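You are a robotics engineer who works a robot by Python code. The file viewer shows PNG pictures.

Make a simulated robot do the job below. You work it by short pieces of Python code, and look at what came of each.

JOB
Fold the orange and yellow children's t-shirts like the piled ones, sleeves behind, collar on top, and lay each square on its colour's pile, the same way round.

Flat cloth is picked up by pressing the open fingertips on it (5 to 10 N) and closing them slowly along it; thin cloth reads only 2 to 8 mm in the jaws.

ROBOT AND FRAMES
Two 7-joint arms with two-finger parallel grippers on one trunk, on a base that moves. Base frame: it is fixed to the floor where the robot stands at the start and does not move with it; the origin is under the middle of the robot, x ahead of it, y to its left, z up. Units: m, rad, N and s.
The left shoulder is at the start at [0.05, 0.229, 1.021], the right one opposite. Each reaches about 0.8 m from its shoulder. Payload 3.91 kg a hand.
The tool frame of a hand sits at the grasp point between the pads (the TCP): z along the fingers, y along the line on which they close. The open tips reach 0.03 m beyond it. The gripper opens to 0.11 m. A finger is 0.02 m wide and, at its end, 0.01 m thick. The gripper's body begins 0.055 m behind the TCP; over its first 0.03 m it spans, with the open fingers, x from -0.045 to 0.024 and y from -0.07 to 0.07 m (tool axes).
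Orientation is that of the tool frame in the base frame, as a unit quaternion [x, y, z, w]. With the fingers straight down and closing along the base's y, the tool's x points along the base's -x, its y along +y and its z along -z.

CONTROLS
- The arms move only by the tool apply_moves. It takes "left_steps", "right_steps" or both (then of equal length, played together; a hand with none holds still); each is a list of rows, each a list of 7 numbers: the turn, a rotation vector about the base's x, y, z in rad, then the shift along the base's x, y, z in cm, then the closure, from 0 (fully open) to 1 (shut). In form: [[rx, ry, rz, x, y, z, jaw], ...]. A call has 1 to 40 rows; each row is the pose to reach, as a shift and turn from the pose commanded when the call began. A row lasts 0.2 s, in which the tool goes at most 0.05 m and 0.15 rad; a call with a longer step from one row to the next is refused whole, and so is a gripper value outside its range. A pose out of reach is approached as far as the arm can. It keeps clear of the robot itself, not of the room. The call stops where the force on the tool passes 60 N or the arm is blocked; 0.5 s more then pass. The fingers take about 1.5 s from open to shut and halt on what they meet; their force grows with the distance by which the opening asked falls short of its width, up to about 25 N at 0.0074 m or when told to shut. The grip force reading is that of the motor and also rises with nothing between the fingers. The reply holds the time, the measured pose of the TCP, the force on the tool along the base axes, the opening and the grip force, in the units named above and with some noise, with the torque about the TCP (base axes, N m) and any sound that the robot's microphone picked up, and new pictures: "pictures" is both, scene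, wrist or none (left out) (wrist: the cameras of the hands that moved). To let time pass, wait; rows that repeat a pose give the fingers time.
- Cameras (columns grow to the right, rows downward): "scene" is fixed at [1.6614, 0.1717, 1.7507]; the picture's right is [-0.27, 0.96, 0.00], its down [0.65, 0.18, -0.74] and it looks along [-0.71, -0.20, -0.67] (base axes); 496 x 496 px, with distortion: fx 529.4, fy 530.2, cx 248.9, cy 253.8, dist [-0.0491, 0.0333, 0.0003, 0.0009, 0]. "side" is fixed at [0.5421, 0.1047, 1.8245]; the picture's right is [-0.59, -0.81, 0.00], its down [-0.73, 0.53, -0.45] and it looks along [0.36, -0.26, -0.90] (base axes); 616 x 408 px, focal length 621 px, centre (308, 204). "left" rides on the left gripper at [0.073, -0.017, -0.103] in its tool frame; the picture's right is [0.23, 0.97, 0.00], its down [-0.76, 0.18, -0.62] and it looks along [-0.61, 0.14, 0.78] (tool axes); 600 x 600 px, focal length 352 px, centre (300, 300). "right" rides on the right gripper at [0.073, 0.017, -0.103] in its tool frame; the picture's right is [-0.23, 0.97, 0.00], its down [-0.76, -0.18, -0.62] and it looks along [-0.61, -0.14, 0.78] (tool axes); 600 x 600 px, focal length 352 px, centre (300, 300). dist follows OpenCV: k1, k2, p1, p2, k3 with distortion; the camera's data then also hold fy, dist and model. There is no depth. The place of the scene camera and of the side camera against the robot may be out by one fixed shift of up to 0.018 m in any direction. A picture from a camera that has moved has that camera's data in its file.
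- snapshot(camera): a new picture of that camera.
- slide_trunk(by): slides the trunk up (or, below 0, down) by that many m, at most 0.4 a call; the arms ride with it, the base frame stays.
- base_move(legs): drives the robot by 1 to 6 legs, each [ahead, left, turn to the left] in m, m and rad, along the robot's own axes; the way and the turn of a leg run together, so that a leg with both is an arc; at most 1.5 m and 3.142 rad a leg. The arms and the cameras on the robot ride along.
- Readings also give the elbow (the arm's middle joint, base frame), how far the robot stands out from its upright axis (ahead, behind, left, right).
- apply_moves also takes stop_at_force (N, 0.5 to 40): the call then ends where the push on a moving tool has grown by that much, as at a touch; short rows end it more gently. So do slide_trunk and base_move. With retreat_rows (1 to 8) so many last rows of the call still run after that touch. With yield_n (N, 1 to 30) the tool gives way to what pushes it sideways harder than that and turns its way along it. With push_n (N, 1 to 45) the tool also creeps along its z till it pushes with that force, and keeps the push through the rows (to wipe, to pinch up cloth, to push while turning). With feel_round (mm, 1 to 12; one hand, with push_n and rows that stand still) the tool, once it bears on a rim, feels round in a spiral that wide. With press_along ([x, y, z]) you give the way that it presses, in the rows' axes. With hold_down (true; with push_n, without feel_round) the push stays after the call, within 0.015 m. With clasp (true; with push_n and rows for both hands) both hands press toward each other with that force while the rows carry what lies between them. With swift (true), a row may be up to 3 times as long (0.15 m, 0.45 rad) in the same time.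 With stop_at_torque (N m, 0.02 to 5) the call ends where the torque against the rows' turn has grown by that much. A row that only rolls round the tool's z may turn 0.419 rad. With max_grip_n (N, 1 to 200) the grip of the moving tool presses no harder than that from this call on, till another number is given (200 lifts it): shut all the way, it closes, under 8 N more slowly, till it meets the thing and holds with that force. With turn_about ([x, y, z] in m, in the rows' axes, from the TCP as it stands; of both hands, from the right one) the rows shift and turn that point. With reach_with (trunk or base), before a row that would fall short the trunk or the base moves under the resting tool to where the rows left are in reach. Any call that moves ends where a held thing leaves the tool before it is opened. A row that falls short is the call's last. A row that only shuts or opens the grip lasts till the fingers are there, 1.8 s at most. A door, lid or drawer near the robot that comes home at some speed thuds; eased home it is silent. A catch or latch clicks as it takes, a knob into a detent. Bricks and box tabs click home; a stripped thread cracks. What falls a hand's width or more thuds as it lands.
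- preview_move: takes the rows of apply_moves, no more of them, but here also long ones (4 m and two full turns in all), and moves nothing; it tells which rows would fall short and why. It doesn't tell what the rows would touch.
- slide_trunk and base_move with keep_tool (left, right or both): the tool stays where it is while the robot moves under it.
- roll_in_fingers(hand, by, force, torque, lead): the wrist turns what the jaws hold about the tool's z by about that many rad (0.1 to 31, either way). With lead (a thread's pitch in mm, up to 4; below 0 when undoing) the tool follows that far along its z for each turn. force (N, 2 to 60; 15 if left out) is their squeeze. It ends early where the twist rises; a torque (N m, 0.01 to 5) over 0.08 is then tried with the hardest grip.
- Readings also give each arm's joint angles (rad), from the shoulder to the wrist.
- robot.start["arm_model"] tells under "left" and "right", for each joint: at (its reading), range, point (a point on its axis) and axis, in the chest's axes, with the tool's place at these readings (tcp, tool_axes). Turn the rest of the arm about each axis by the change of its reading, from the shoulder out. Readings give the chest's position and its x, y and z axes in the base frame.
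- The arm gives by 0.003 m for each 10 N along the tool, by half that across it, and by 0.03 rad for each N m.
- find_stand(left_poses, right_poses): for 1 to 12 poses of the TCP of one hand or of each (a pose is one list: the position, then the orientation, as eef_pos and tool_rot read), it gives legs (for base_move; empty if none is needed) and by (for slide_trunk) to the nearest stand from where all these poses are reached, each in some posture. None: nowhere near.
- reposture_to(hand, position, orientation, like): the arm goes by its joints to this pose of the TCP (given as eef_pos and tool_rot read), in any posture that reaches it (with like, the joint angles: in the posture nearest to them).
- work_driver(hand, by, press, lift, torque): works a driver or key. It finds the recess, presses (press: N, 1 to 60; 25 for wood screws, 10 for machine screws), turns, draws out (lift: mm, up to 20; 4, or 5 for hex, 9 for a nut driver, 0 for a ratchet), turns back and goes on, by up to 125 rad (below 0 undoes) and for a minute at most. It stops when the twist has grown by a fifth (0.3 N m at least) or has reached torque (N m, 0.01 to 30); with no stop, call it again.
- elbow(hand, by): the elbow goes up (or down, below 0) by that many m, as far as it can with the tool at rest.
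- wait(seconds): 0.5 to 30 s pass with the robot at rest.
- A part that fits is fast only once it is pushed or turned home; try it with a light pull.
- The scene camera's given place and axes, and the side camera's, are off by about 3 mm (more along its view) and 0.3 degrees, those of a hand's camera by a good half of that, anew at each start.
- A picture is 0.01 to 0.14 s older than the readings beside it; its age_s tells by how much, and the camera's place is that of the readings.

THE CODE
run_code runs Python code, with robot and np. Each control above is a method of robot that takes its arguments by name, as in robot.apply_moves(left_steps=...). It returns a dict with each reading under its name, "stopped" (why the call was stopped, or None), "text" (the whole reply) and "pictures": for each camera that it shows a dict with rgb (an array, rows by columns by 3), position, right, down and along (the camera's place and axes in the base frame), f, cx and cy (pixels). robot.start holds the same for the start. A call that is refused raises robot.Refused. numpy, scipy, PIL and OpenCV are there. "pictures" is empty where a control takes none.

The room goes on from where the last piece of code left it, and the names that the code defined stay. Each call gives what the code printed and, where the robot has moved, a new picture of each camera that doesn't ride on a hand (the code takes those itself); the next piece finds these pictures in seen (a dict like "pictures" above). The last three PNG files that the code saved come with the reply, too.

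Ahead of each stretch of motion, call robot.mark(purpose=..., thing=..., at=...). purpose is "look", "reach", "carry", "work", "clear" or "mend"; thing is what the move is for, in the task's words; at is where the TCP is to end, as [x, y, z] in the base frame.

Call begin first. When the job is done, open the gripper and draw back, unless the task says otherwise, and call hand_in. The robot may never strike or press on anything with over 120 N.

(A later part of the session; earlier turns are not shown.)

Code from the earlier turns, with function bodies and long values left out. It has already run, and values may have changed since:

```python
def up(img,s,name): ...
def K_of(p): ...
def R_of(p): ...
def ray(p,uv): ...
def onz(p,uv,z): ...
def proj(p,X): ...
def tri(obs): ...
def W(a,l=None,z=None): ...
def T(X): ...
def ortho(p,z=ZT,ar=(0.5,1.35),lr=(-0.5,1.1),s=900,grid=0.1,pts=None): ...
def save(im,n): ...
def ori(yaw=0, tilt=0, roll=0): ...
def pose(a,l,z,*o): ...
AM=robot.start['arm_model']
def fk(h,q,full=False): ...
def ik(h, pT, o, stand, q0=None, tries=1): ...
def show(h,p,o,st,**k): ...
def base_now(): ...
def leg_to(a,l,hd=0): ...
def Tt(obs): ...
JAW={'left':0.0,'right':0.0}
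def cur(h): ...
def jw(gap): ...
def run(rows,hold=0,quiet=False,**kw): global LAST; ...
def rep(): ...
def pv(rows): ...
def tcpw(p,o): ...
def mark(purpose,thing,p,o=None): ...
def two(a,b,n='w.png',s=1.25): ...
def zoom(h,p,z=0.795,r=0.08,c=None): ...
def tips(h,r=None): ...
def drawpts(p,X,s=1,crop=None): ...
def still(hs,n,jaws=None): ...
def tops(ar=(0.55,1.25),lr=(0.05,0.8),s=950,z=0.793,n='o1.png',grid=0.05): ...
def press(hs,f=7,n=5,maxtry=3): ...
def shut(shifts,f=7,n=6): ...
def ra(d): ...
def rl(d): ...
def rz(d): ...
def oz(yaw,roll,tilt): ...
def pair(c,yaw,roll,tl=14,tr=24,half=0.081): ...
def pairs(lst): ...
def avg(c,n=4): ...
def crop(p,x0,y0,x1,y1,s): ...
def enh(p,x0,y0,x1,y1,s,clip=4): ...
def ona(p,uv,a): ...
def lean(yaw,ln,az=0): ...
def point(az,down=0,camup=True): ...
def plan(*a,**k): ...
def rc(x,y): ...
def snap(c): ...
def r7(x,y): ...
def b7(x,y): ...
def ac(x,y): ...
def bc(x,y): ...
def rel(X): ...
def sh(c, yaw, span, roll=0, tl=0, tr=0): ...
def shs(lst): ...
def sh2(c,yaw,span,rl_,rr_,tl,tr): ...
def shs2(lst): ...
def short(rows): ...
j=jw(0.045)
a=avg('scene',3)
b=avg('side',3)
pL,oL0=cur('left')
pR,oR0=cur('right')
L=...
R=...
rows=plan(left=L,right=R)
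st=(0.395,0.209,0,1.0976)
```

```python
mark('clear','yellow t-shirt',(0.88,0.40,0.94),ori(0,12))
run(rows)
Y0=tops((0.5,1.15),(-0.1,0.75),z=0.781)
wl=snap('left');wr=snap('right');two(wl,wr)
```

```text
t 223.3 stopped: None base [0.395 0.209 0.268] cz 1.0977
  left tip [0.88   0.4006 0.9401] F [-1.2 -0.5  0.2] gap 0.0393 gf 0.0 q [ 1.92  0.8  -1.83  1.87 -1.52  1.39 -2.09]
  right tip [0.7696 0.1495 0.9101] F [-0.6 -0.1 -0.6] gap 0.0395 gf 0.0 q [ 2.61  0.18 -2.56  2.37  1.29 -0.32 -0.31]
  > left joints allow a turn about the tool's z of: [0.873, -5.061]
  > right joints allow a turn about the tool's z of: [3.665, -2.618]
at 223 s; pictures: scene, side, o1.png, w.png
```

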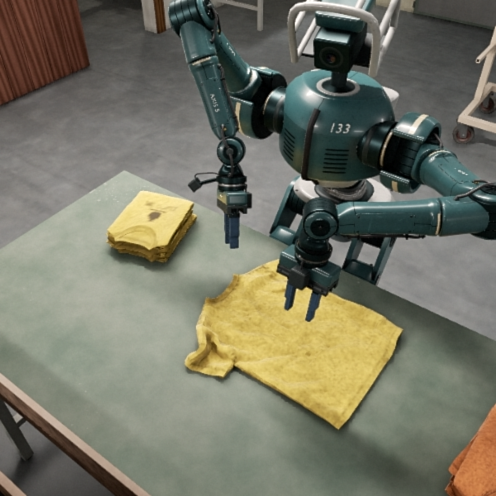

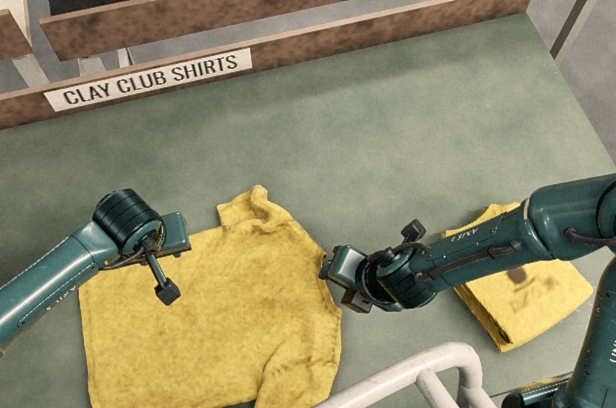

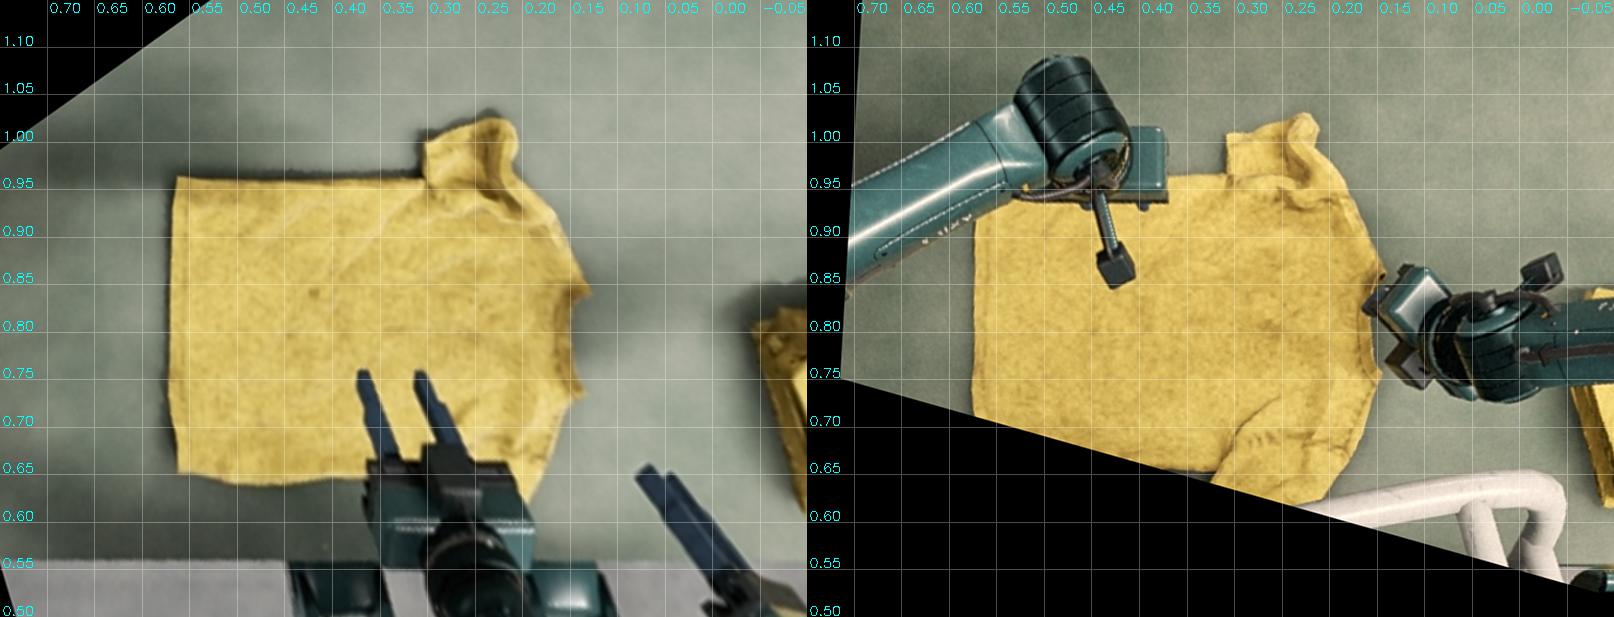

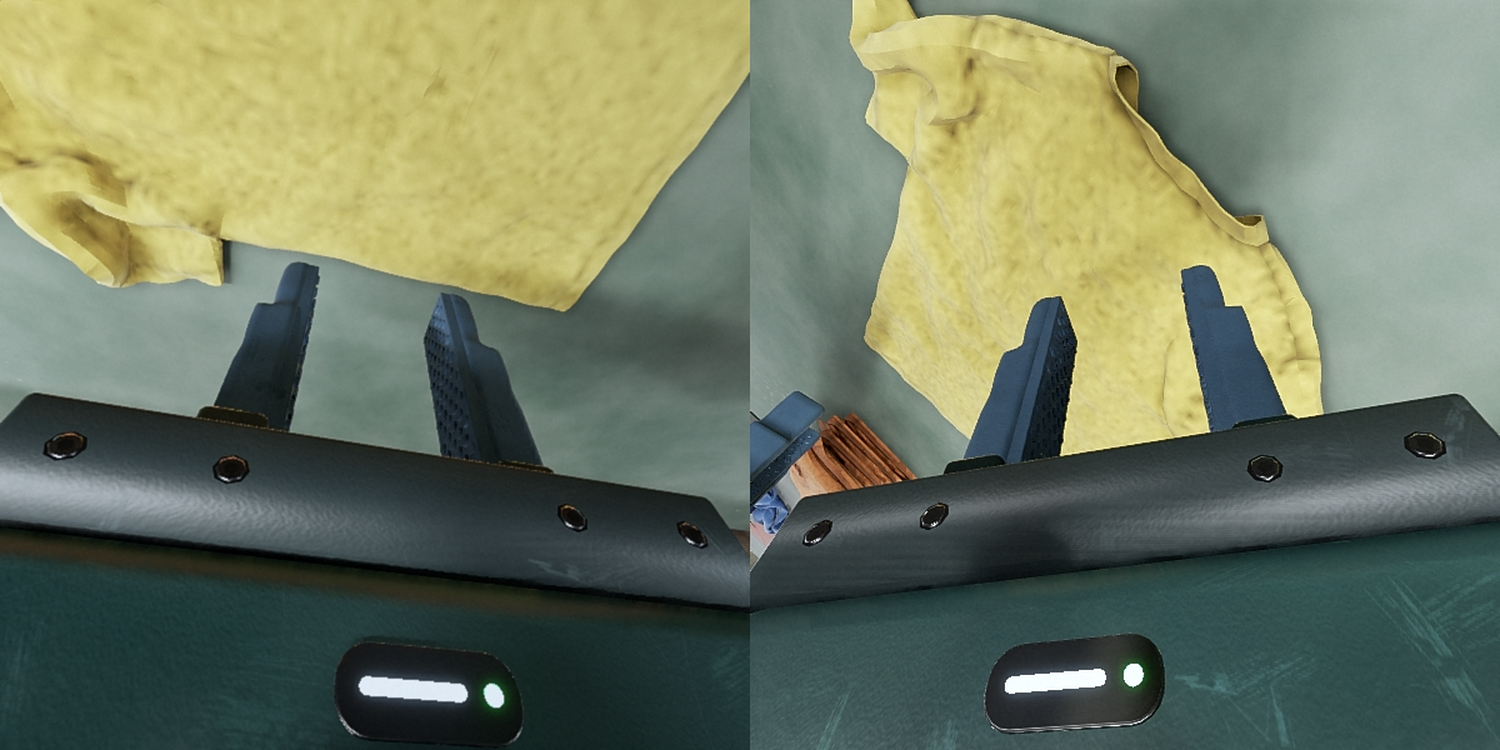

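```python
mark('reach','yellow t-shirt',(0.90,0.23,0.93),ori(0,12))
LAST=robot.base_move(legs=[leg_to(0.398,0.405,0)]);rep()
o=ori(0,12);tip=np.array([0.90,0.22,0.93])
e,er,q,el=ik('right',tip,o,(*base_now(),LAST['chest position'][2]),q0=[2,0.7,-2,1.9,-1.3,1.4,-2]);print(e,er,q)
LAST=robot.reposture_to(hand='right',position=[float(x) for x in W(tip)-o.apply([0,0,0.03])],orientation=[float(x) for x in o.as_quat()],like=[float(x) for x in q]);rep()
Y1=tops((0.5,1.15),(0.0,0.75),z=0.784)
wl1=snap('left');wr1=snap('right');two(wl1,wr1)
```

```text
t 225.8 stopped: None base [ 0.4    0.403 -0.133] cz 1.0977
  left tip [0.8839 0.5953 0.9401] F [-1.  -0.7  0.6] gap 0.0393 gf 0.1 q [ 1.92  0.8  -1.83  1.87 -1.52  1.39 -2.09]
  right tip [0.7723 0.3457 0.9098] F [-0.2 -0.2 -0.4] gap 0.0395 gf 0.1 q [ 2.61  0.17 -2.56  2.37  1.29 -0.32 -0.31]
8.653816353803762e-08 4.793728976292315e-07 [ 1.95532835  0.70279449 -2.01806992  1.78650909 -1.50609244  1.21792351
 -2.10171596]
t 229.9 stopped: None base [ 0.4    0.404 -0.075] cz 1.0975
  left tip [0.8838 0.5959 0.94  ] F [-1.1 -1.   0.4] gap 0.0393 gf 0.0 q [ 1.92  0.8  -1.83  1.87 -1.52  1.39 -2.09]
  right tip [0.9003 0.2199 0.93  ] F [-0.4  0.1 -0.2] gap 0.0395 gf 0.0 q [ 1.98  0.74 -1.95  1.8  -1.48  1.3  -2.13]
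at 230 s; pictures: scene, side, o1.png, w.png
```

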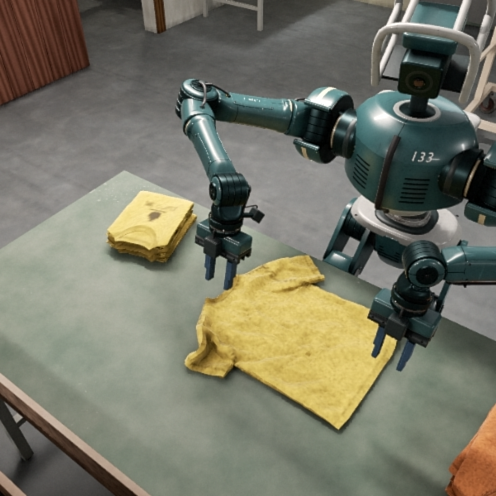

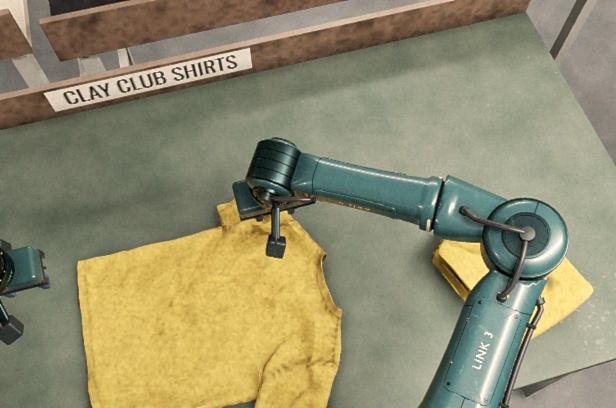

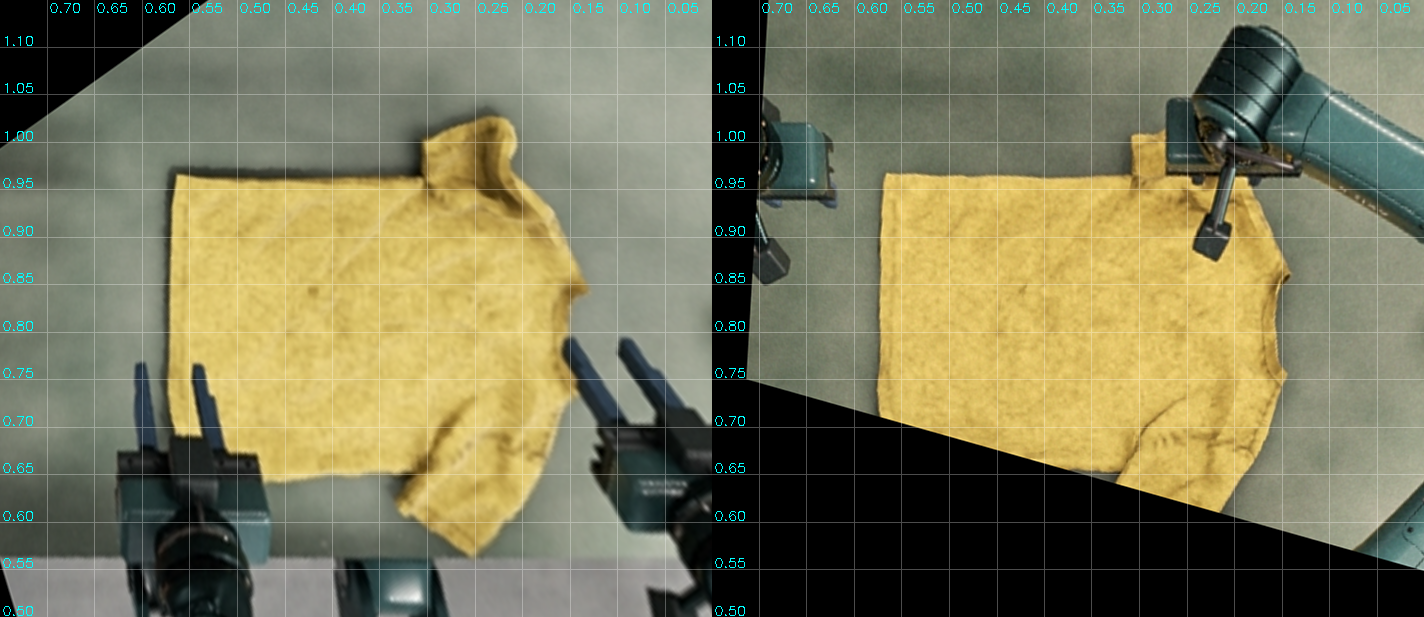

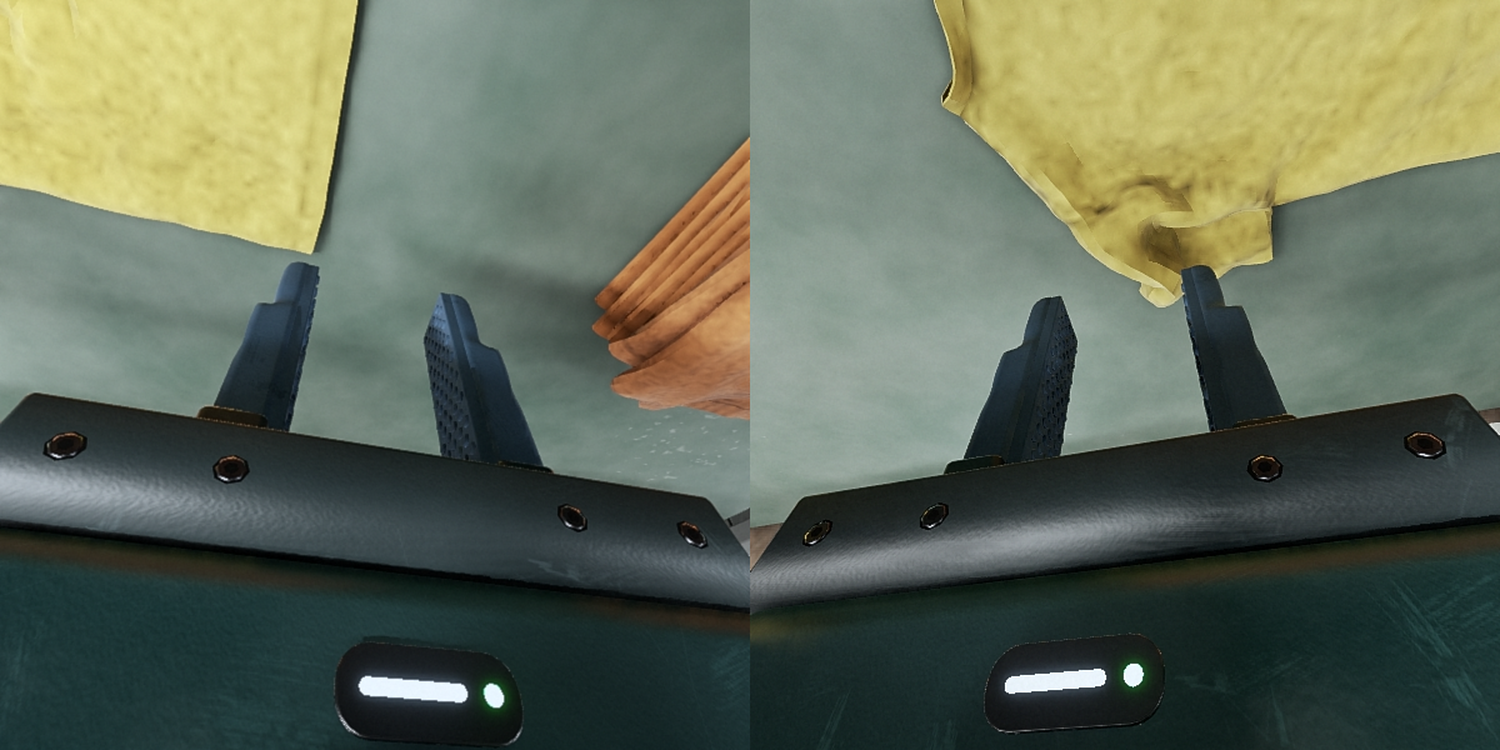

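```python
a=avg('scene',5);b=avg('side',5)
save(np.hstack([enh(a,175,310,255,390,9,2),crop(Y0[1],205,170,285,250,9)]),'c.png')
wr1=avg('right',3);wl1=avg('left',3)
save(np.hstack([ortho(wr1,0.787,(0.85,1.07),(0.12,0.36),3200,0.02),ortho(wl1,0.784,(0.85,1.07),(0.42,0.66),3200,0.02)]),'w.png')
save(np.hstack([ortho(Y0[1],0.85,(0.55,0.92),(-0.32,0.05),2000,0.02),ortho(a,0.85,(0.55,0.92),(-0.32,0.05),2000,0.02)]),'o1.png')
```

```text
at 230 s; pictures: c.png, w.png, o1.png
```

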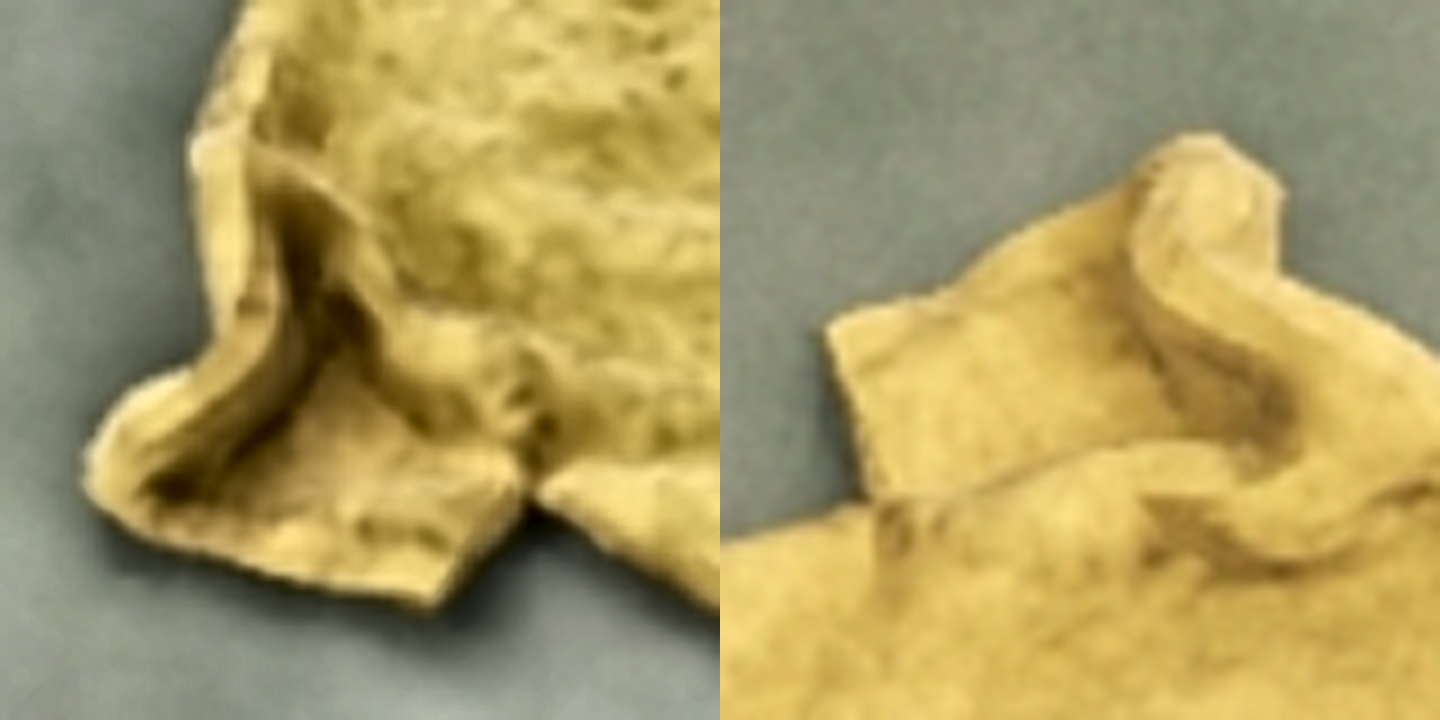

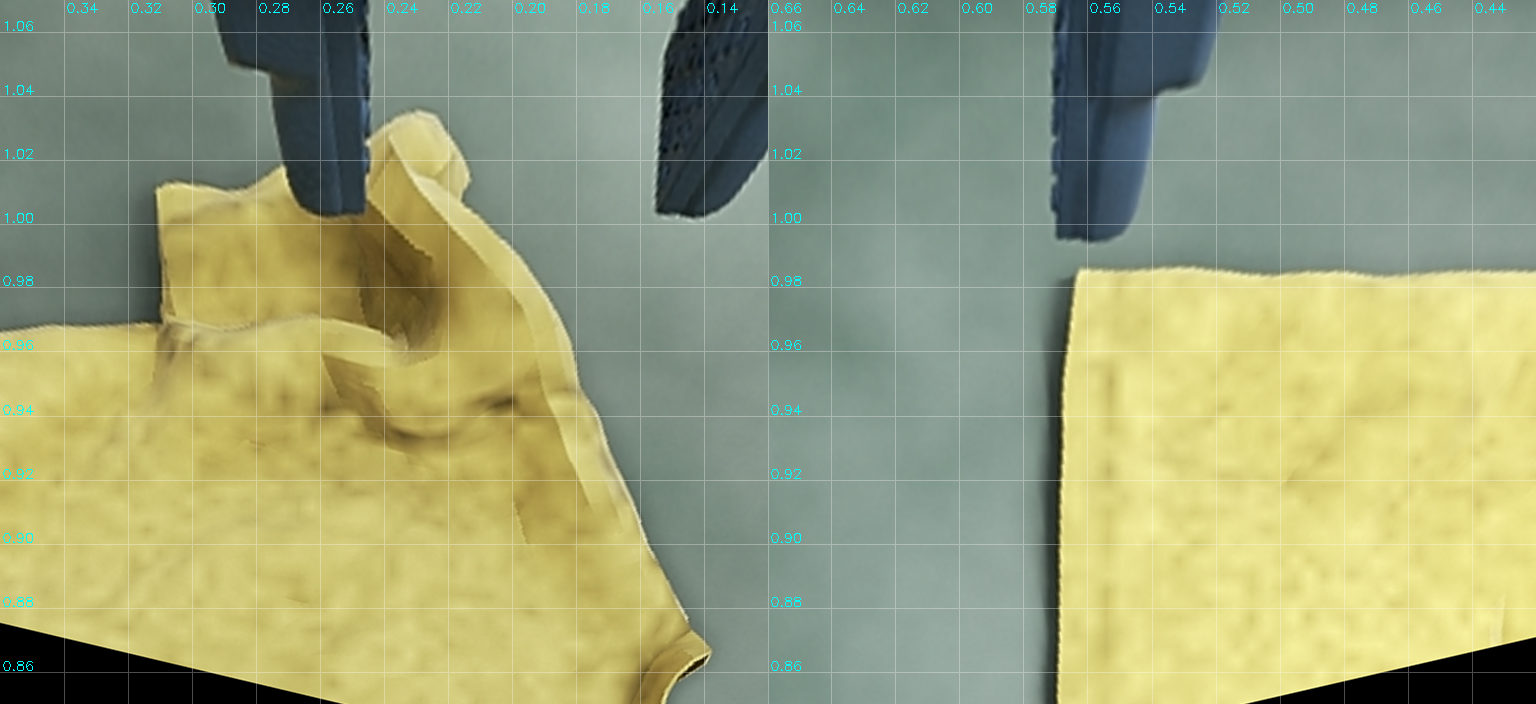

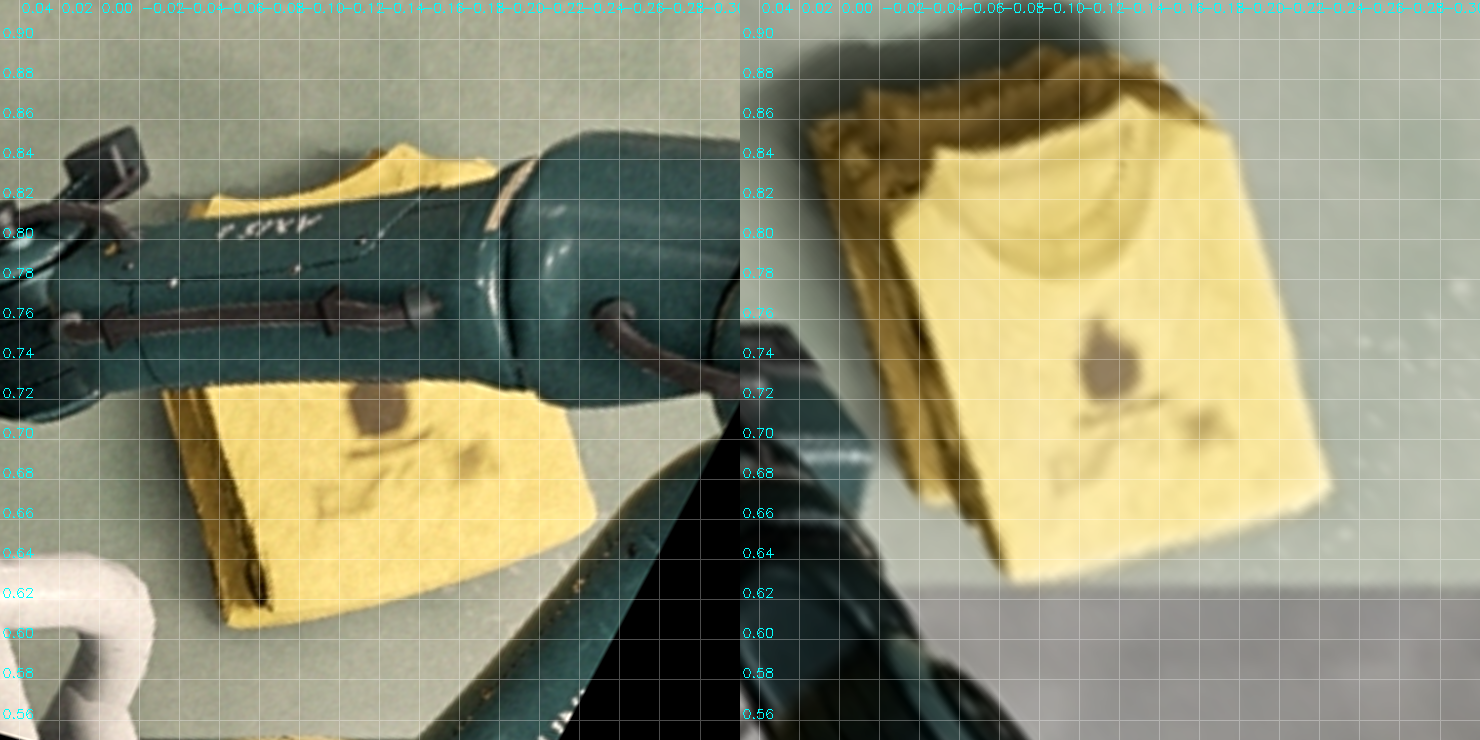

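```python
oP=ori(0,4)
mark('reach','yellow t-shirt',(0.962,0.543,0.785),oP)
rows=plan(left=[((0.945,0.555,0.86),oP,jw(0.032)),((0.962,0.543,0.803),oP,jw(0.032))],
          right=[((0.985,0.278,0.86),oP,jw(0.032)),((0.997,0.284,0.806),oP,jw(0.032))])
r=pv(rows)
if 'short' not in r['text']:
    run(rows)
    wl=snap('left');wr=snap('right');two(wl,wr)
    save(np.hstack([zoom('left',wl,0.785,0.06),zoom('right',wr,0.787,0.06)]),'c.png')
```

```text
rows 7 preview: every row is in reach
t 232.3 stopped: None base [ 0.4    0.404 -0.075] cz 1.0975
  left tip [0.962  0.5434 0.8037] F [-0.9 -0.5  0.2] gap 0.0332 gf 0.1 q [ 1.6   0.43 -1.86  1.29 -1.52  1.26 -2.28]
  right tip [0.9967 0.2845 0.8055] F [-0.1 -0.  -0.1] gap 0.0323 gf 0.2 q [ 1.61  0.29 -1.93  1.05 -1.41  1.24 -2.4 ]
  > left joints allow a turn about the tool's z of: [0.698, -5.236]
  > right joints allow a turn about the tool's z of: [5.585, -0.524]
at 232 s; pictures: scene, side, w.png, c.png
```

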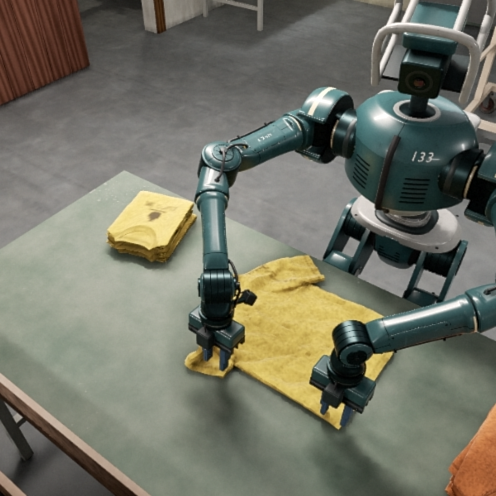

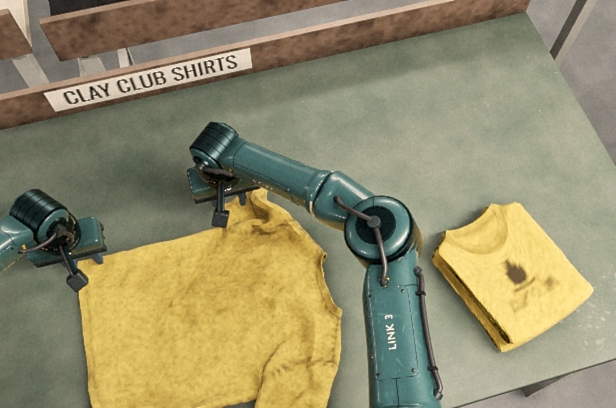

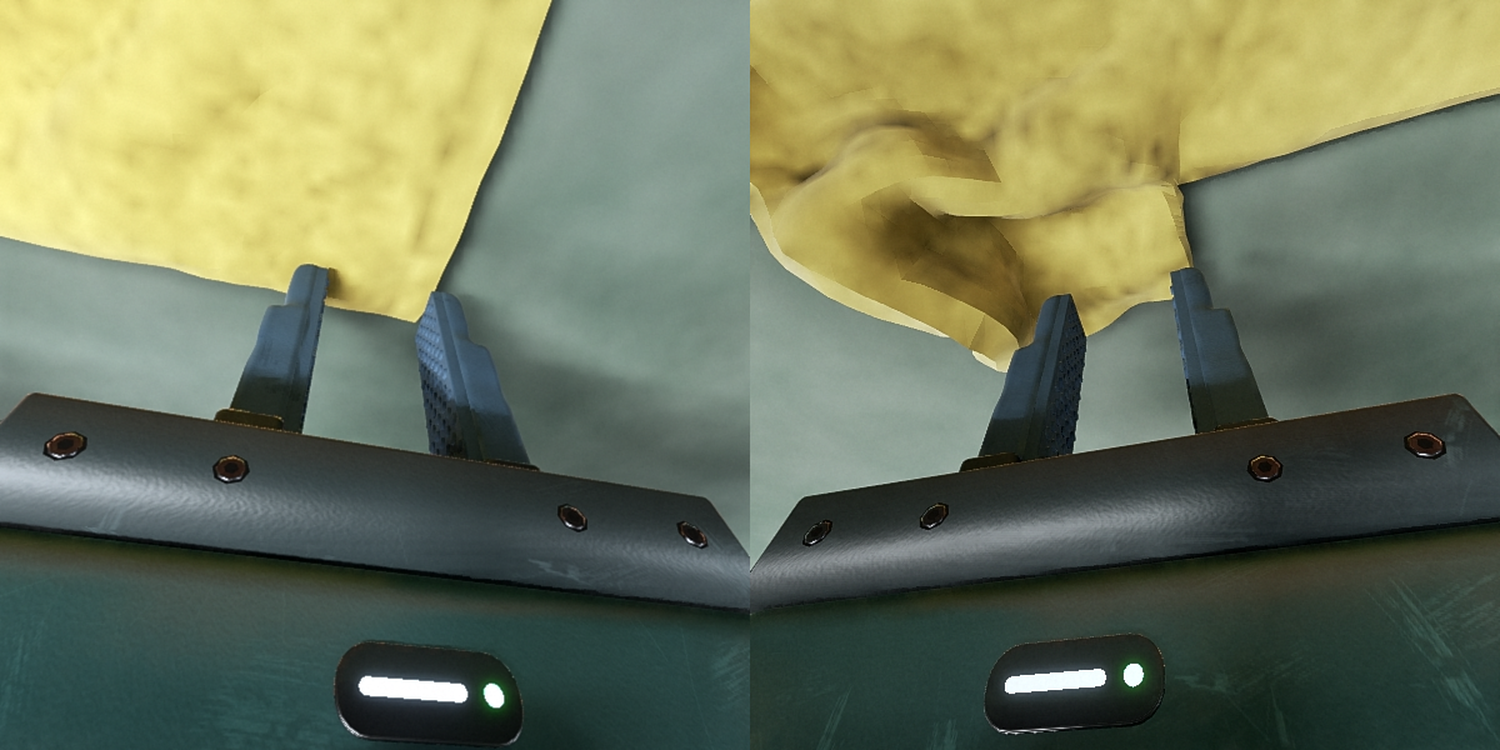

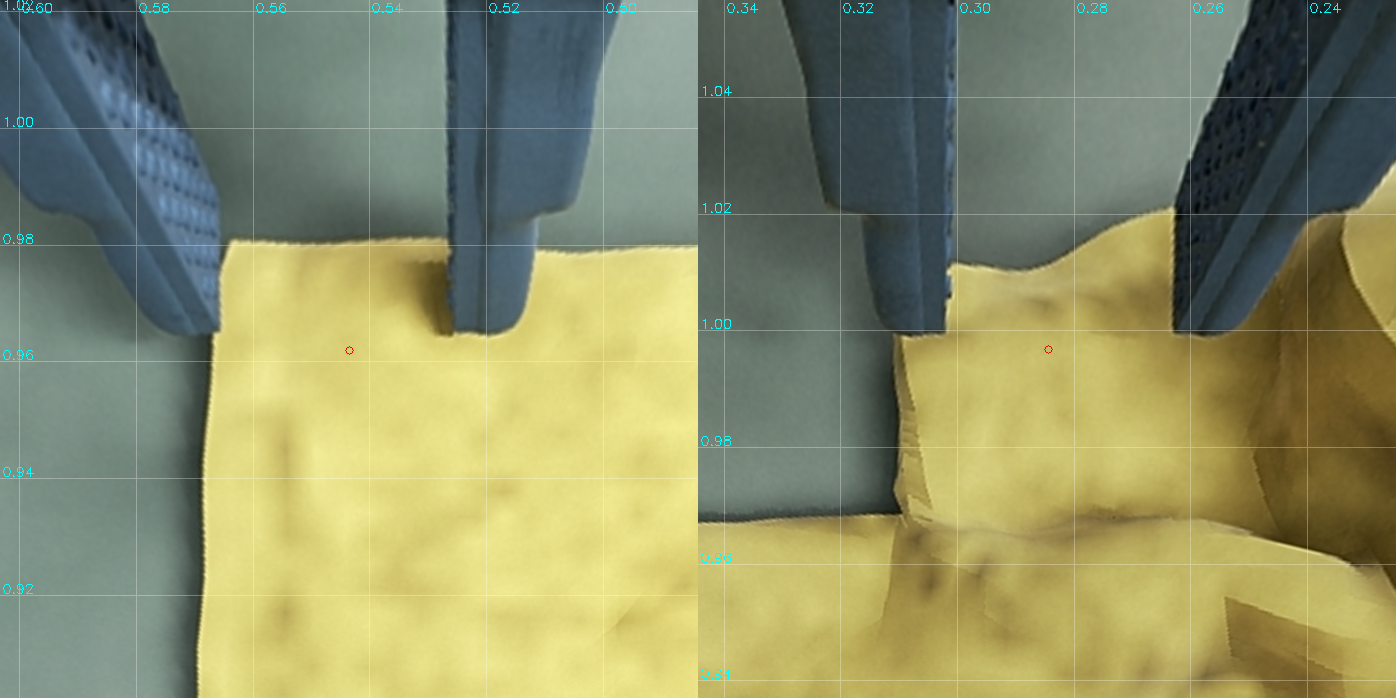

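```python
run(plan(left=[((0.968,0.543,0.787),oP,None)],right=[((1.000,0.281,0.787),oP,None)],v=0.012),quiet=True)
print(press(['left','right'],6.5));rep()
shut({'left':(0,-0.009,0),'right':(0,0.007,0)},6.5)
wl=snap('left');wr=snap('right');two(wl,wr)
```

```text
True
t 234.9 stopped: None base [ 0.4    0.404 -0.133] cz 1.0973
  left tip [0.9684 0.5418 0.7856] F [-1.  -0.3  5.2] gap 0.0302 gf 0.5 q [ 1.58  0.39 -1.91  1.23 -1.5   1.21 -2.31]
  right tip [1.0003 0.2808 0.7788] F [-1.6 -0.4  8.4] gap 0.0323 gf 0.1 q [ 1.56  0.26 -1.95  0.99 -1.41  1.2  -2.44]
  > left_mean force: [-1.37, 0.21, 4.36]
  > right_mean force: [-0.32, 0.07, 1.43]
  > left joints allow a turn about the tool's z of: [0.698, -5.411]
  > right joints allow a turn about the tool's z of: [5.585, -0.524]
t 236.9 stopped: None base [ 0.4    0.404 -0.075] cz 1.0971
  left tip [0.969  0.5347 0.7858] F [-0.7  0.7  6.5] gap 0.005 gf 2.6 q [ 1.58  0.38 -1.9   1.23 -1.5   1.21 -2.3 ]
  right tip [1.0004 0.2869 0.7789] F [-0.1 -1.6  6.6] gap 0.0034 gf 24.9 q [ 1.56  0.25 -1.95  0.98 -1.41  1.2  -2.42]
  > left_mean force: [-0.45, 0.84, 6.47]
  > right_mean force: [-0.66, -1.42, 6.64]
  > left joints allow a turn about the tool's z of: [0.698, -5.236]
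  > right joints allow a turn about the tool's z of: [5.585, -0.524]
at 237 s; pictures: scene, side, w.png
```

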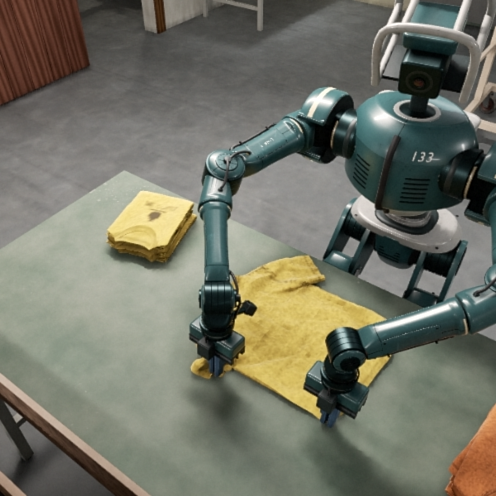

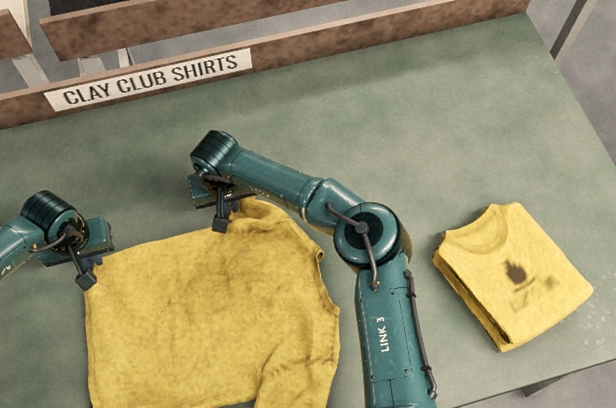

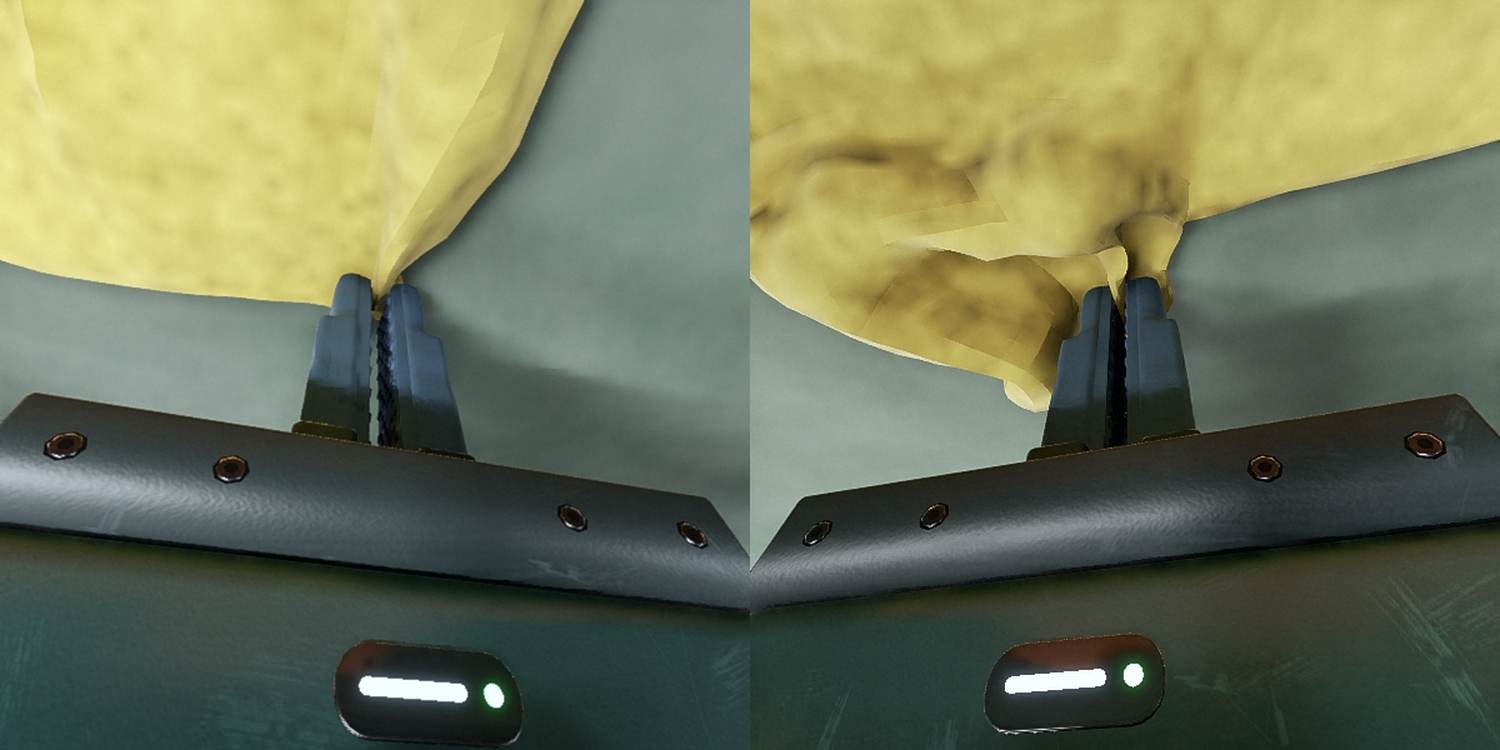

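```python
LAST=robot.wait(seconds=0.5);rep()
wl=snap('left');save(crop(wl,200,140,400,340,4),'c.png')
```

```text
t 237.4 stopped: None base [ 0.4    0.404 -0.075] cz 1.0971
  left tip [0.969  0.5347 0.7858] F [-0.7  0.6  6.3] gap 0.005 gf 2.5 q [ 1.58  0.38 -1.9   1.23 -1.5   1.21 -2.3 ]
  right tip [1.0004 0.2869 0.7789] F [-0.1 -1.6  6.5] gap 0.0034 gf 24.8 q [ 1.56  0.25 -1.95  0.98 -1.41  1.2  -2.42]
  > left_mean force: [-0.44, 0.84, 6.37]
  > right_mean force: [-0.7, -1.44, 6.52]
at 237 s; pictures: scene, side, c.png
```

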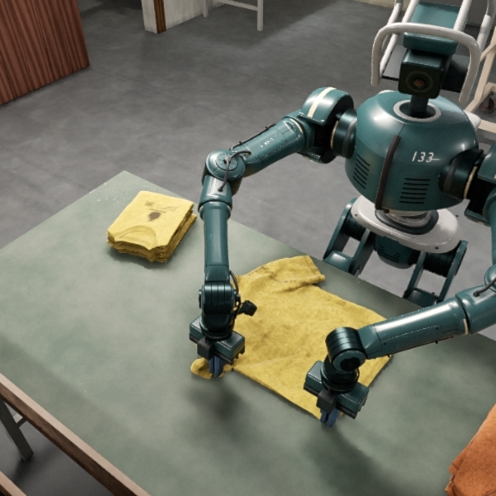

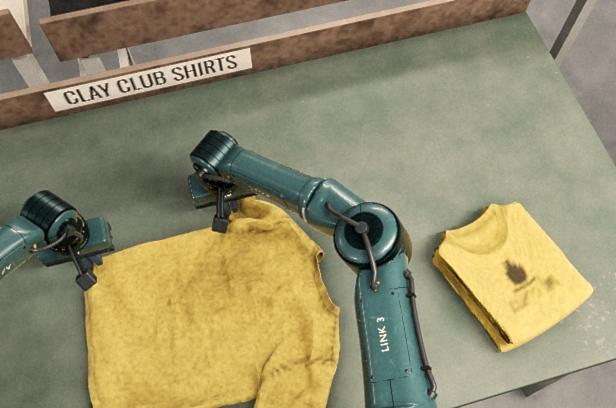

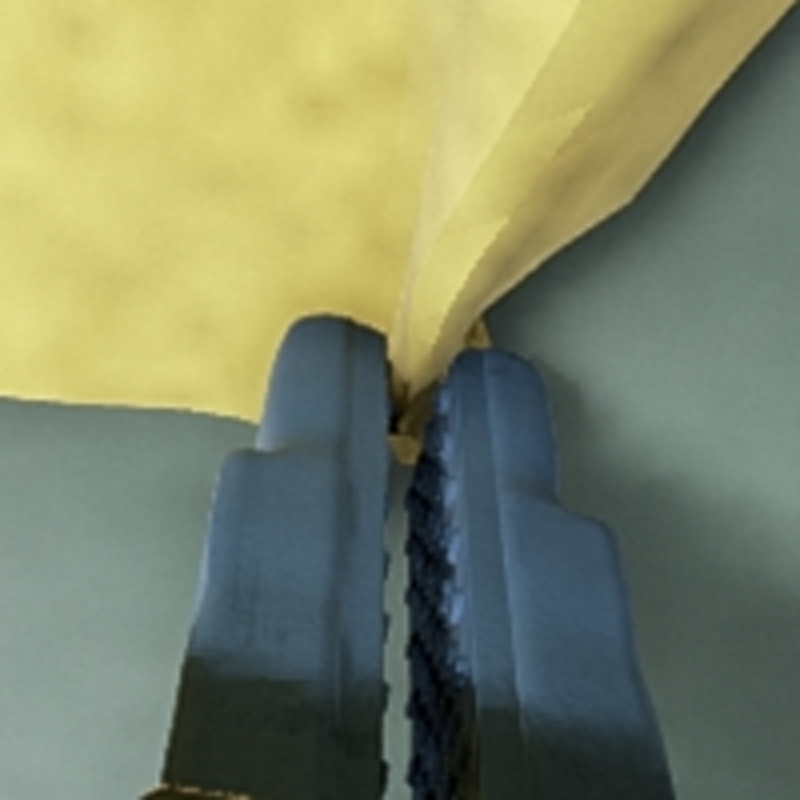

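```python
print(JAW)
run({'left_steps':[[0,0,0,0,0,0,1.0]]*2})
wl=snap('left');save(crop(wl,200,140,400,340,4),'c.png')
```

```text
{'left': 1.0, 'right': 1.0}
t 237.9 stopped: None base [ 0.4    0.404 -0.075] cz 1.0971
  left tip [0.969  0.5347 0.7858] F [-0.8  0.7  6.4] gap 0.005 gf 2.4 q [ 1.58  0.38 -1.9   1.23 -1.5   1.21 -2.3 ]
  right tip [1.0004 0.2869 0.7789] F [-0.1 -1.6  6.5] gap 0.0034 gf 24.6 q [ 1.56  0.25 -1.95  0.98 -1.41  1.2  -2.42]
  > left_mean force: [-0.43, 0.83, 6.36]
  > right_mean force: [-0.72, -1.43, 6.46]
  > left joints allow a turn about the tool's z of: [0.698, -5.236]
at 238 s; pictures: scene, side, c.png
```

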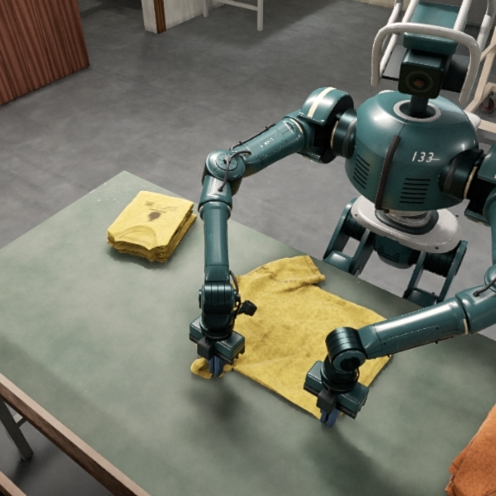

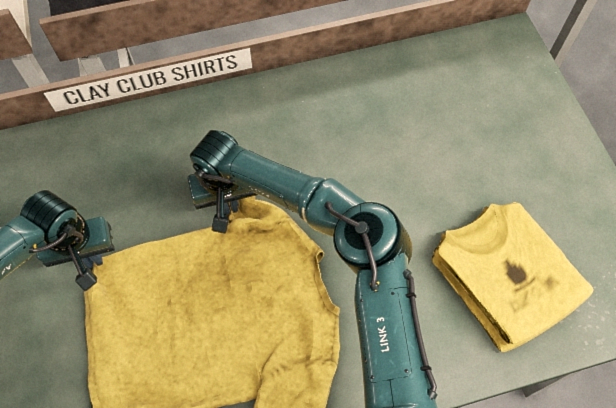

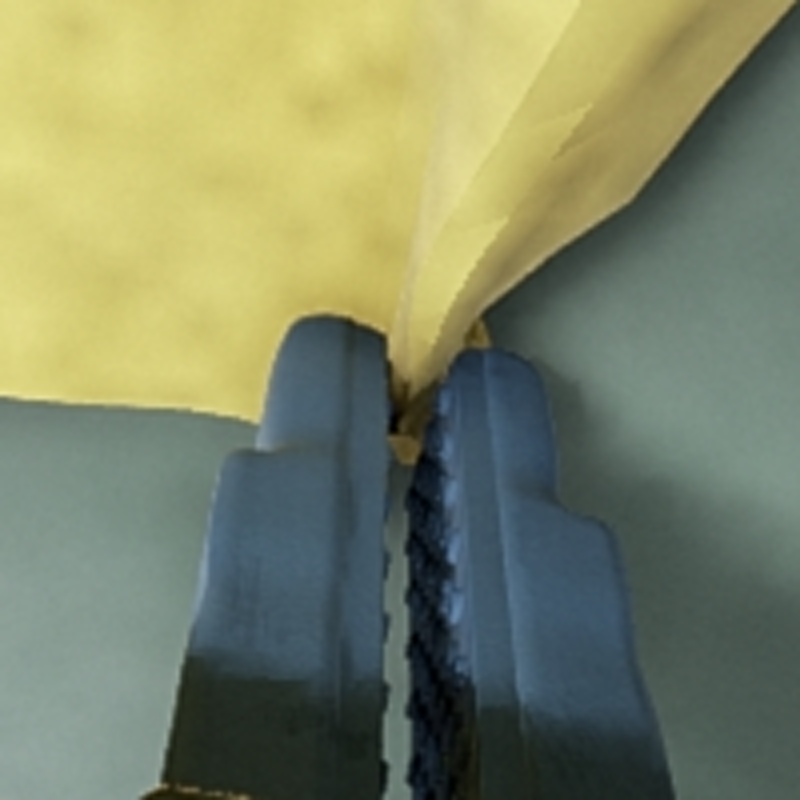

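```python
mark('mend','yellow t-shirt',cur('left')[0],oP)
run({'left_steps':[[0,0,0,0,0,0,jw(0.010)],[0,0,0,0,0,0,1.0],[0,0,0,0,0,0,1.0]]},max_grip_n=200)
wl=snap('left');save(crop(wl,200,140,400,340,4),'c.png')
```

```text
t 244.7 stopped: None base [ 0.4    0.404 -0.075] cz 1.0972
  left tip [0.9692 0.5351 0.786 ] F [-1.9 -0.8  4.6] gap 0.0036 gf 9.4 q [ 1.58  0.38 -1.9   1.22 -1.5   1.21 -2.3 ]
  right tip [1.0003 0.287  0.7789] F [-0.2 -1.5  6. ] gap 0.0034 gf 25.3 q [ 1.56  0.25 -1.95  0.98 -1.41  1.2  -2.42]
  > left_mean force: [-1.19, -0.41, 1.45]
  > right_mean force: [-1.09, -1.31, 6.78]
  > left joints allow a turn about the tool's z of: [0.698, -5.236]
at 245 s; pictures: scene, side, c.png
```

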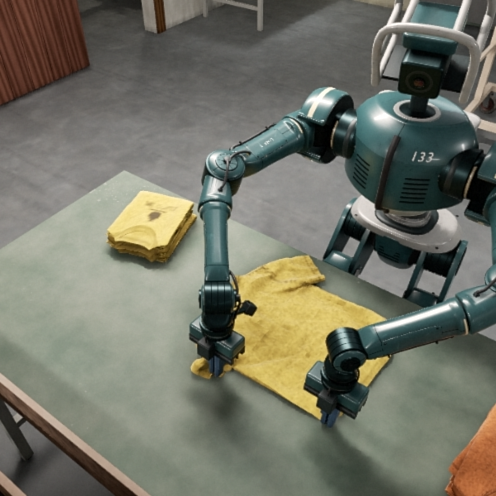

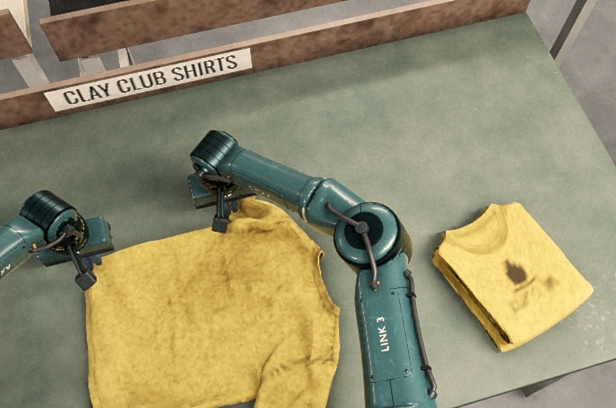

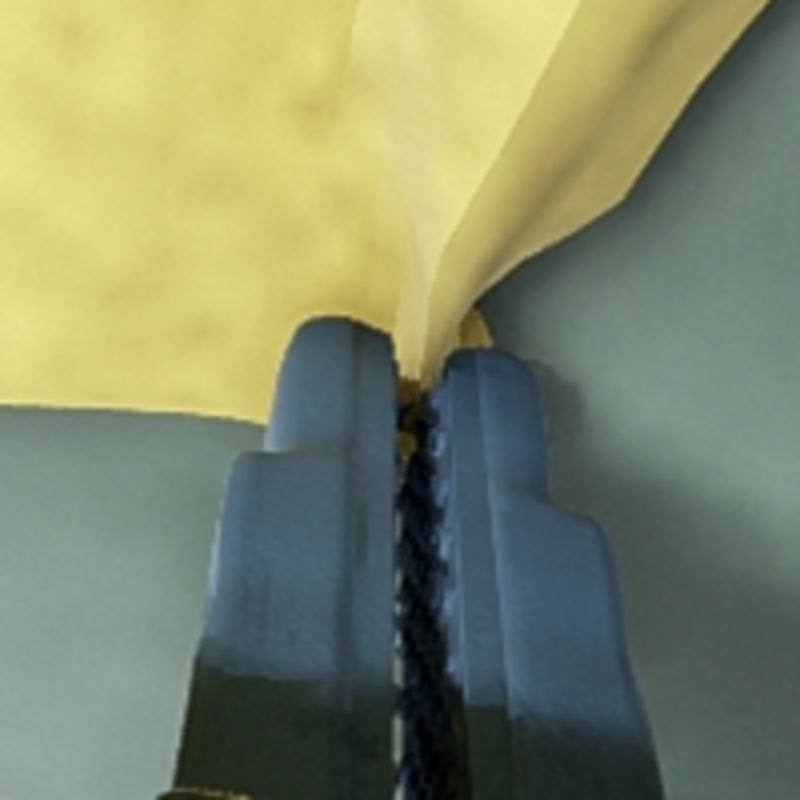

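```python
mark('work','yellow t-shirt',(0.85,0.29,0.815),ori(0,30))
L=[((0.966,0.537,0.799),ori(0,5),1),((0.947,0.538,0.821),ori(0,10),1),((0.915,0.538,0.831),ori(0,19),1),((0.872,0.538,0.813),ori(0,30),1)]
R=[((1.003,0.288,0.803),ori(0,5),1),((0.972,0.288,0.848),ori(0,10),1),((0.918,0.288,0.86),ori(0,19),1),((0.853,0.288,0.825),ori(0,30),1)]
rows=plan(left=L,right=R,v=0.022);r=pv(rows)
if 'short' not in r['text']:
    run(rows)
    wl=snap('left');wr=snap('right');two(wl,wr)
    F1=tops((0.55,1.1),(0.05,0.7),s=1200,z=0.788)
```

```text
rows 12 preview: every row is in reach
t 247.7 stopped: None base [ 0.4    0.404 -0.075] cz 1.0978
  left tip [0.8713 0.5365 0.8068] F [-1.3 -1.   0.7] gap 0.0036 gf 9.7 q [ 1.68  0.64 -2.04  2.07 -2.25  1.16 -1.48]
  right tip [0.8524 0.2889 0.8218] F [-0.4 -0.3 -0.5] gap 0.0032 gf 25.2 q [ 1.79  0.58 -2.12  2.14 -2.22  1.15 -1.37]
  > left joints allow a turn about the tool's z of: [1.92, -5.236]
  > right joints allow a turn about the tool's z of: [5.236, -1.92]
at 248 s; pictures: scene, side, w.png, o1.png
```

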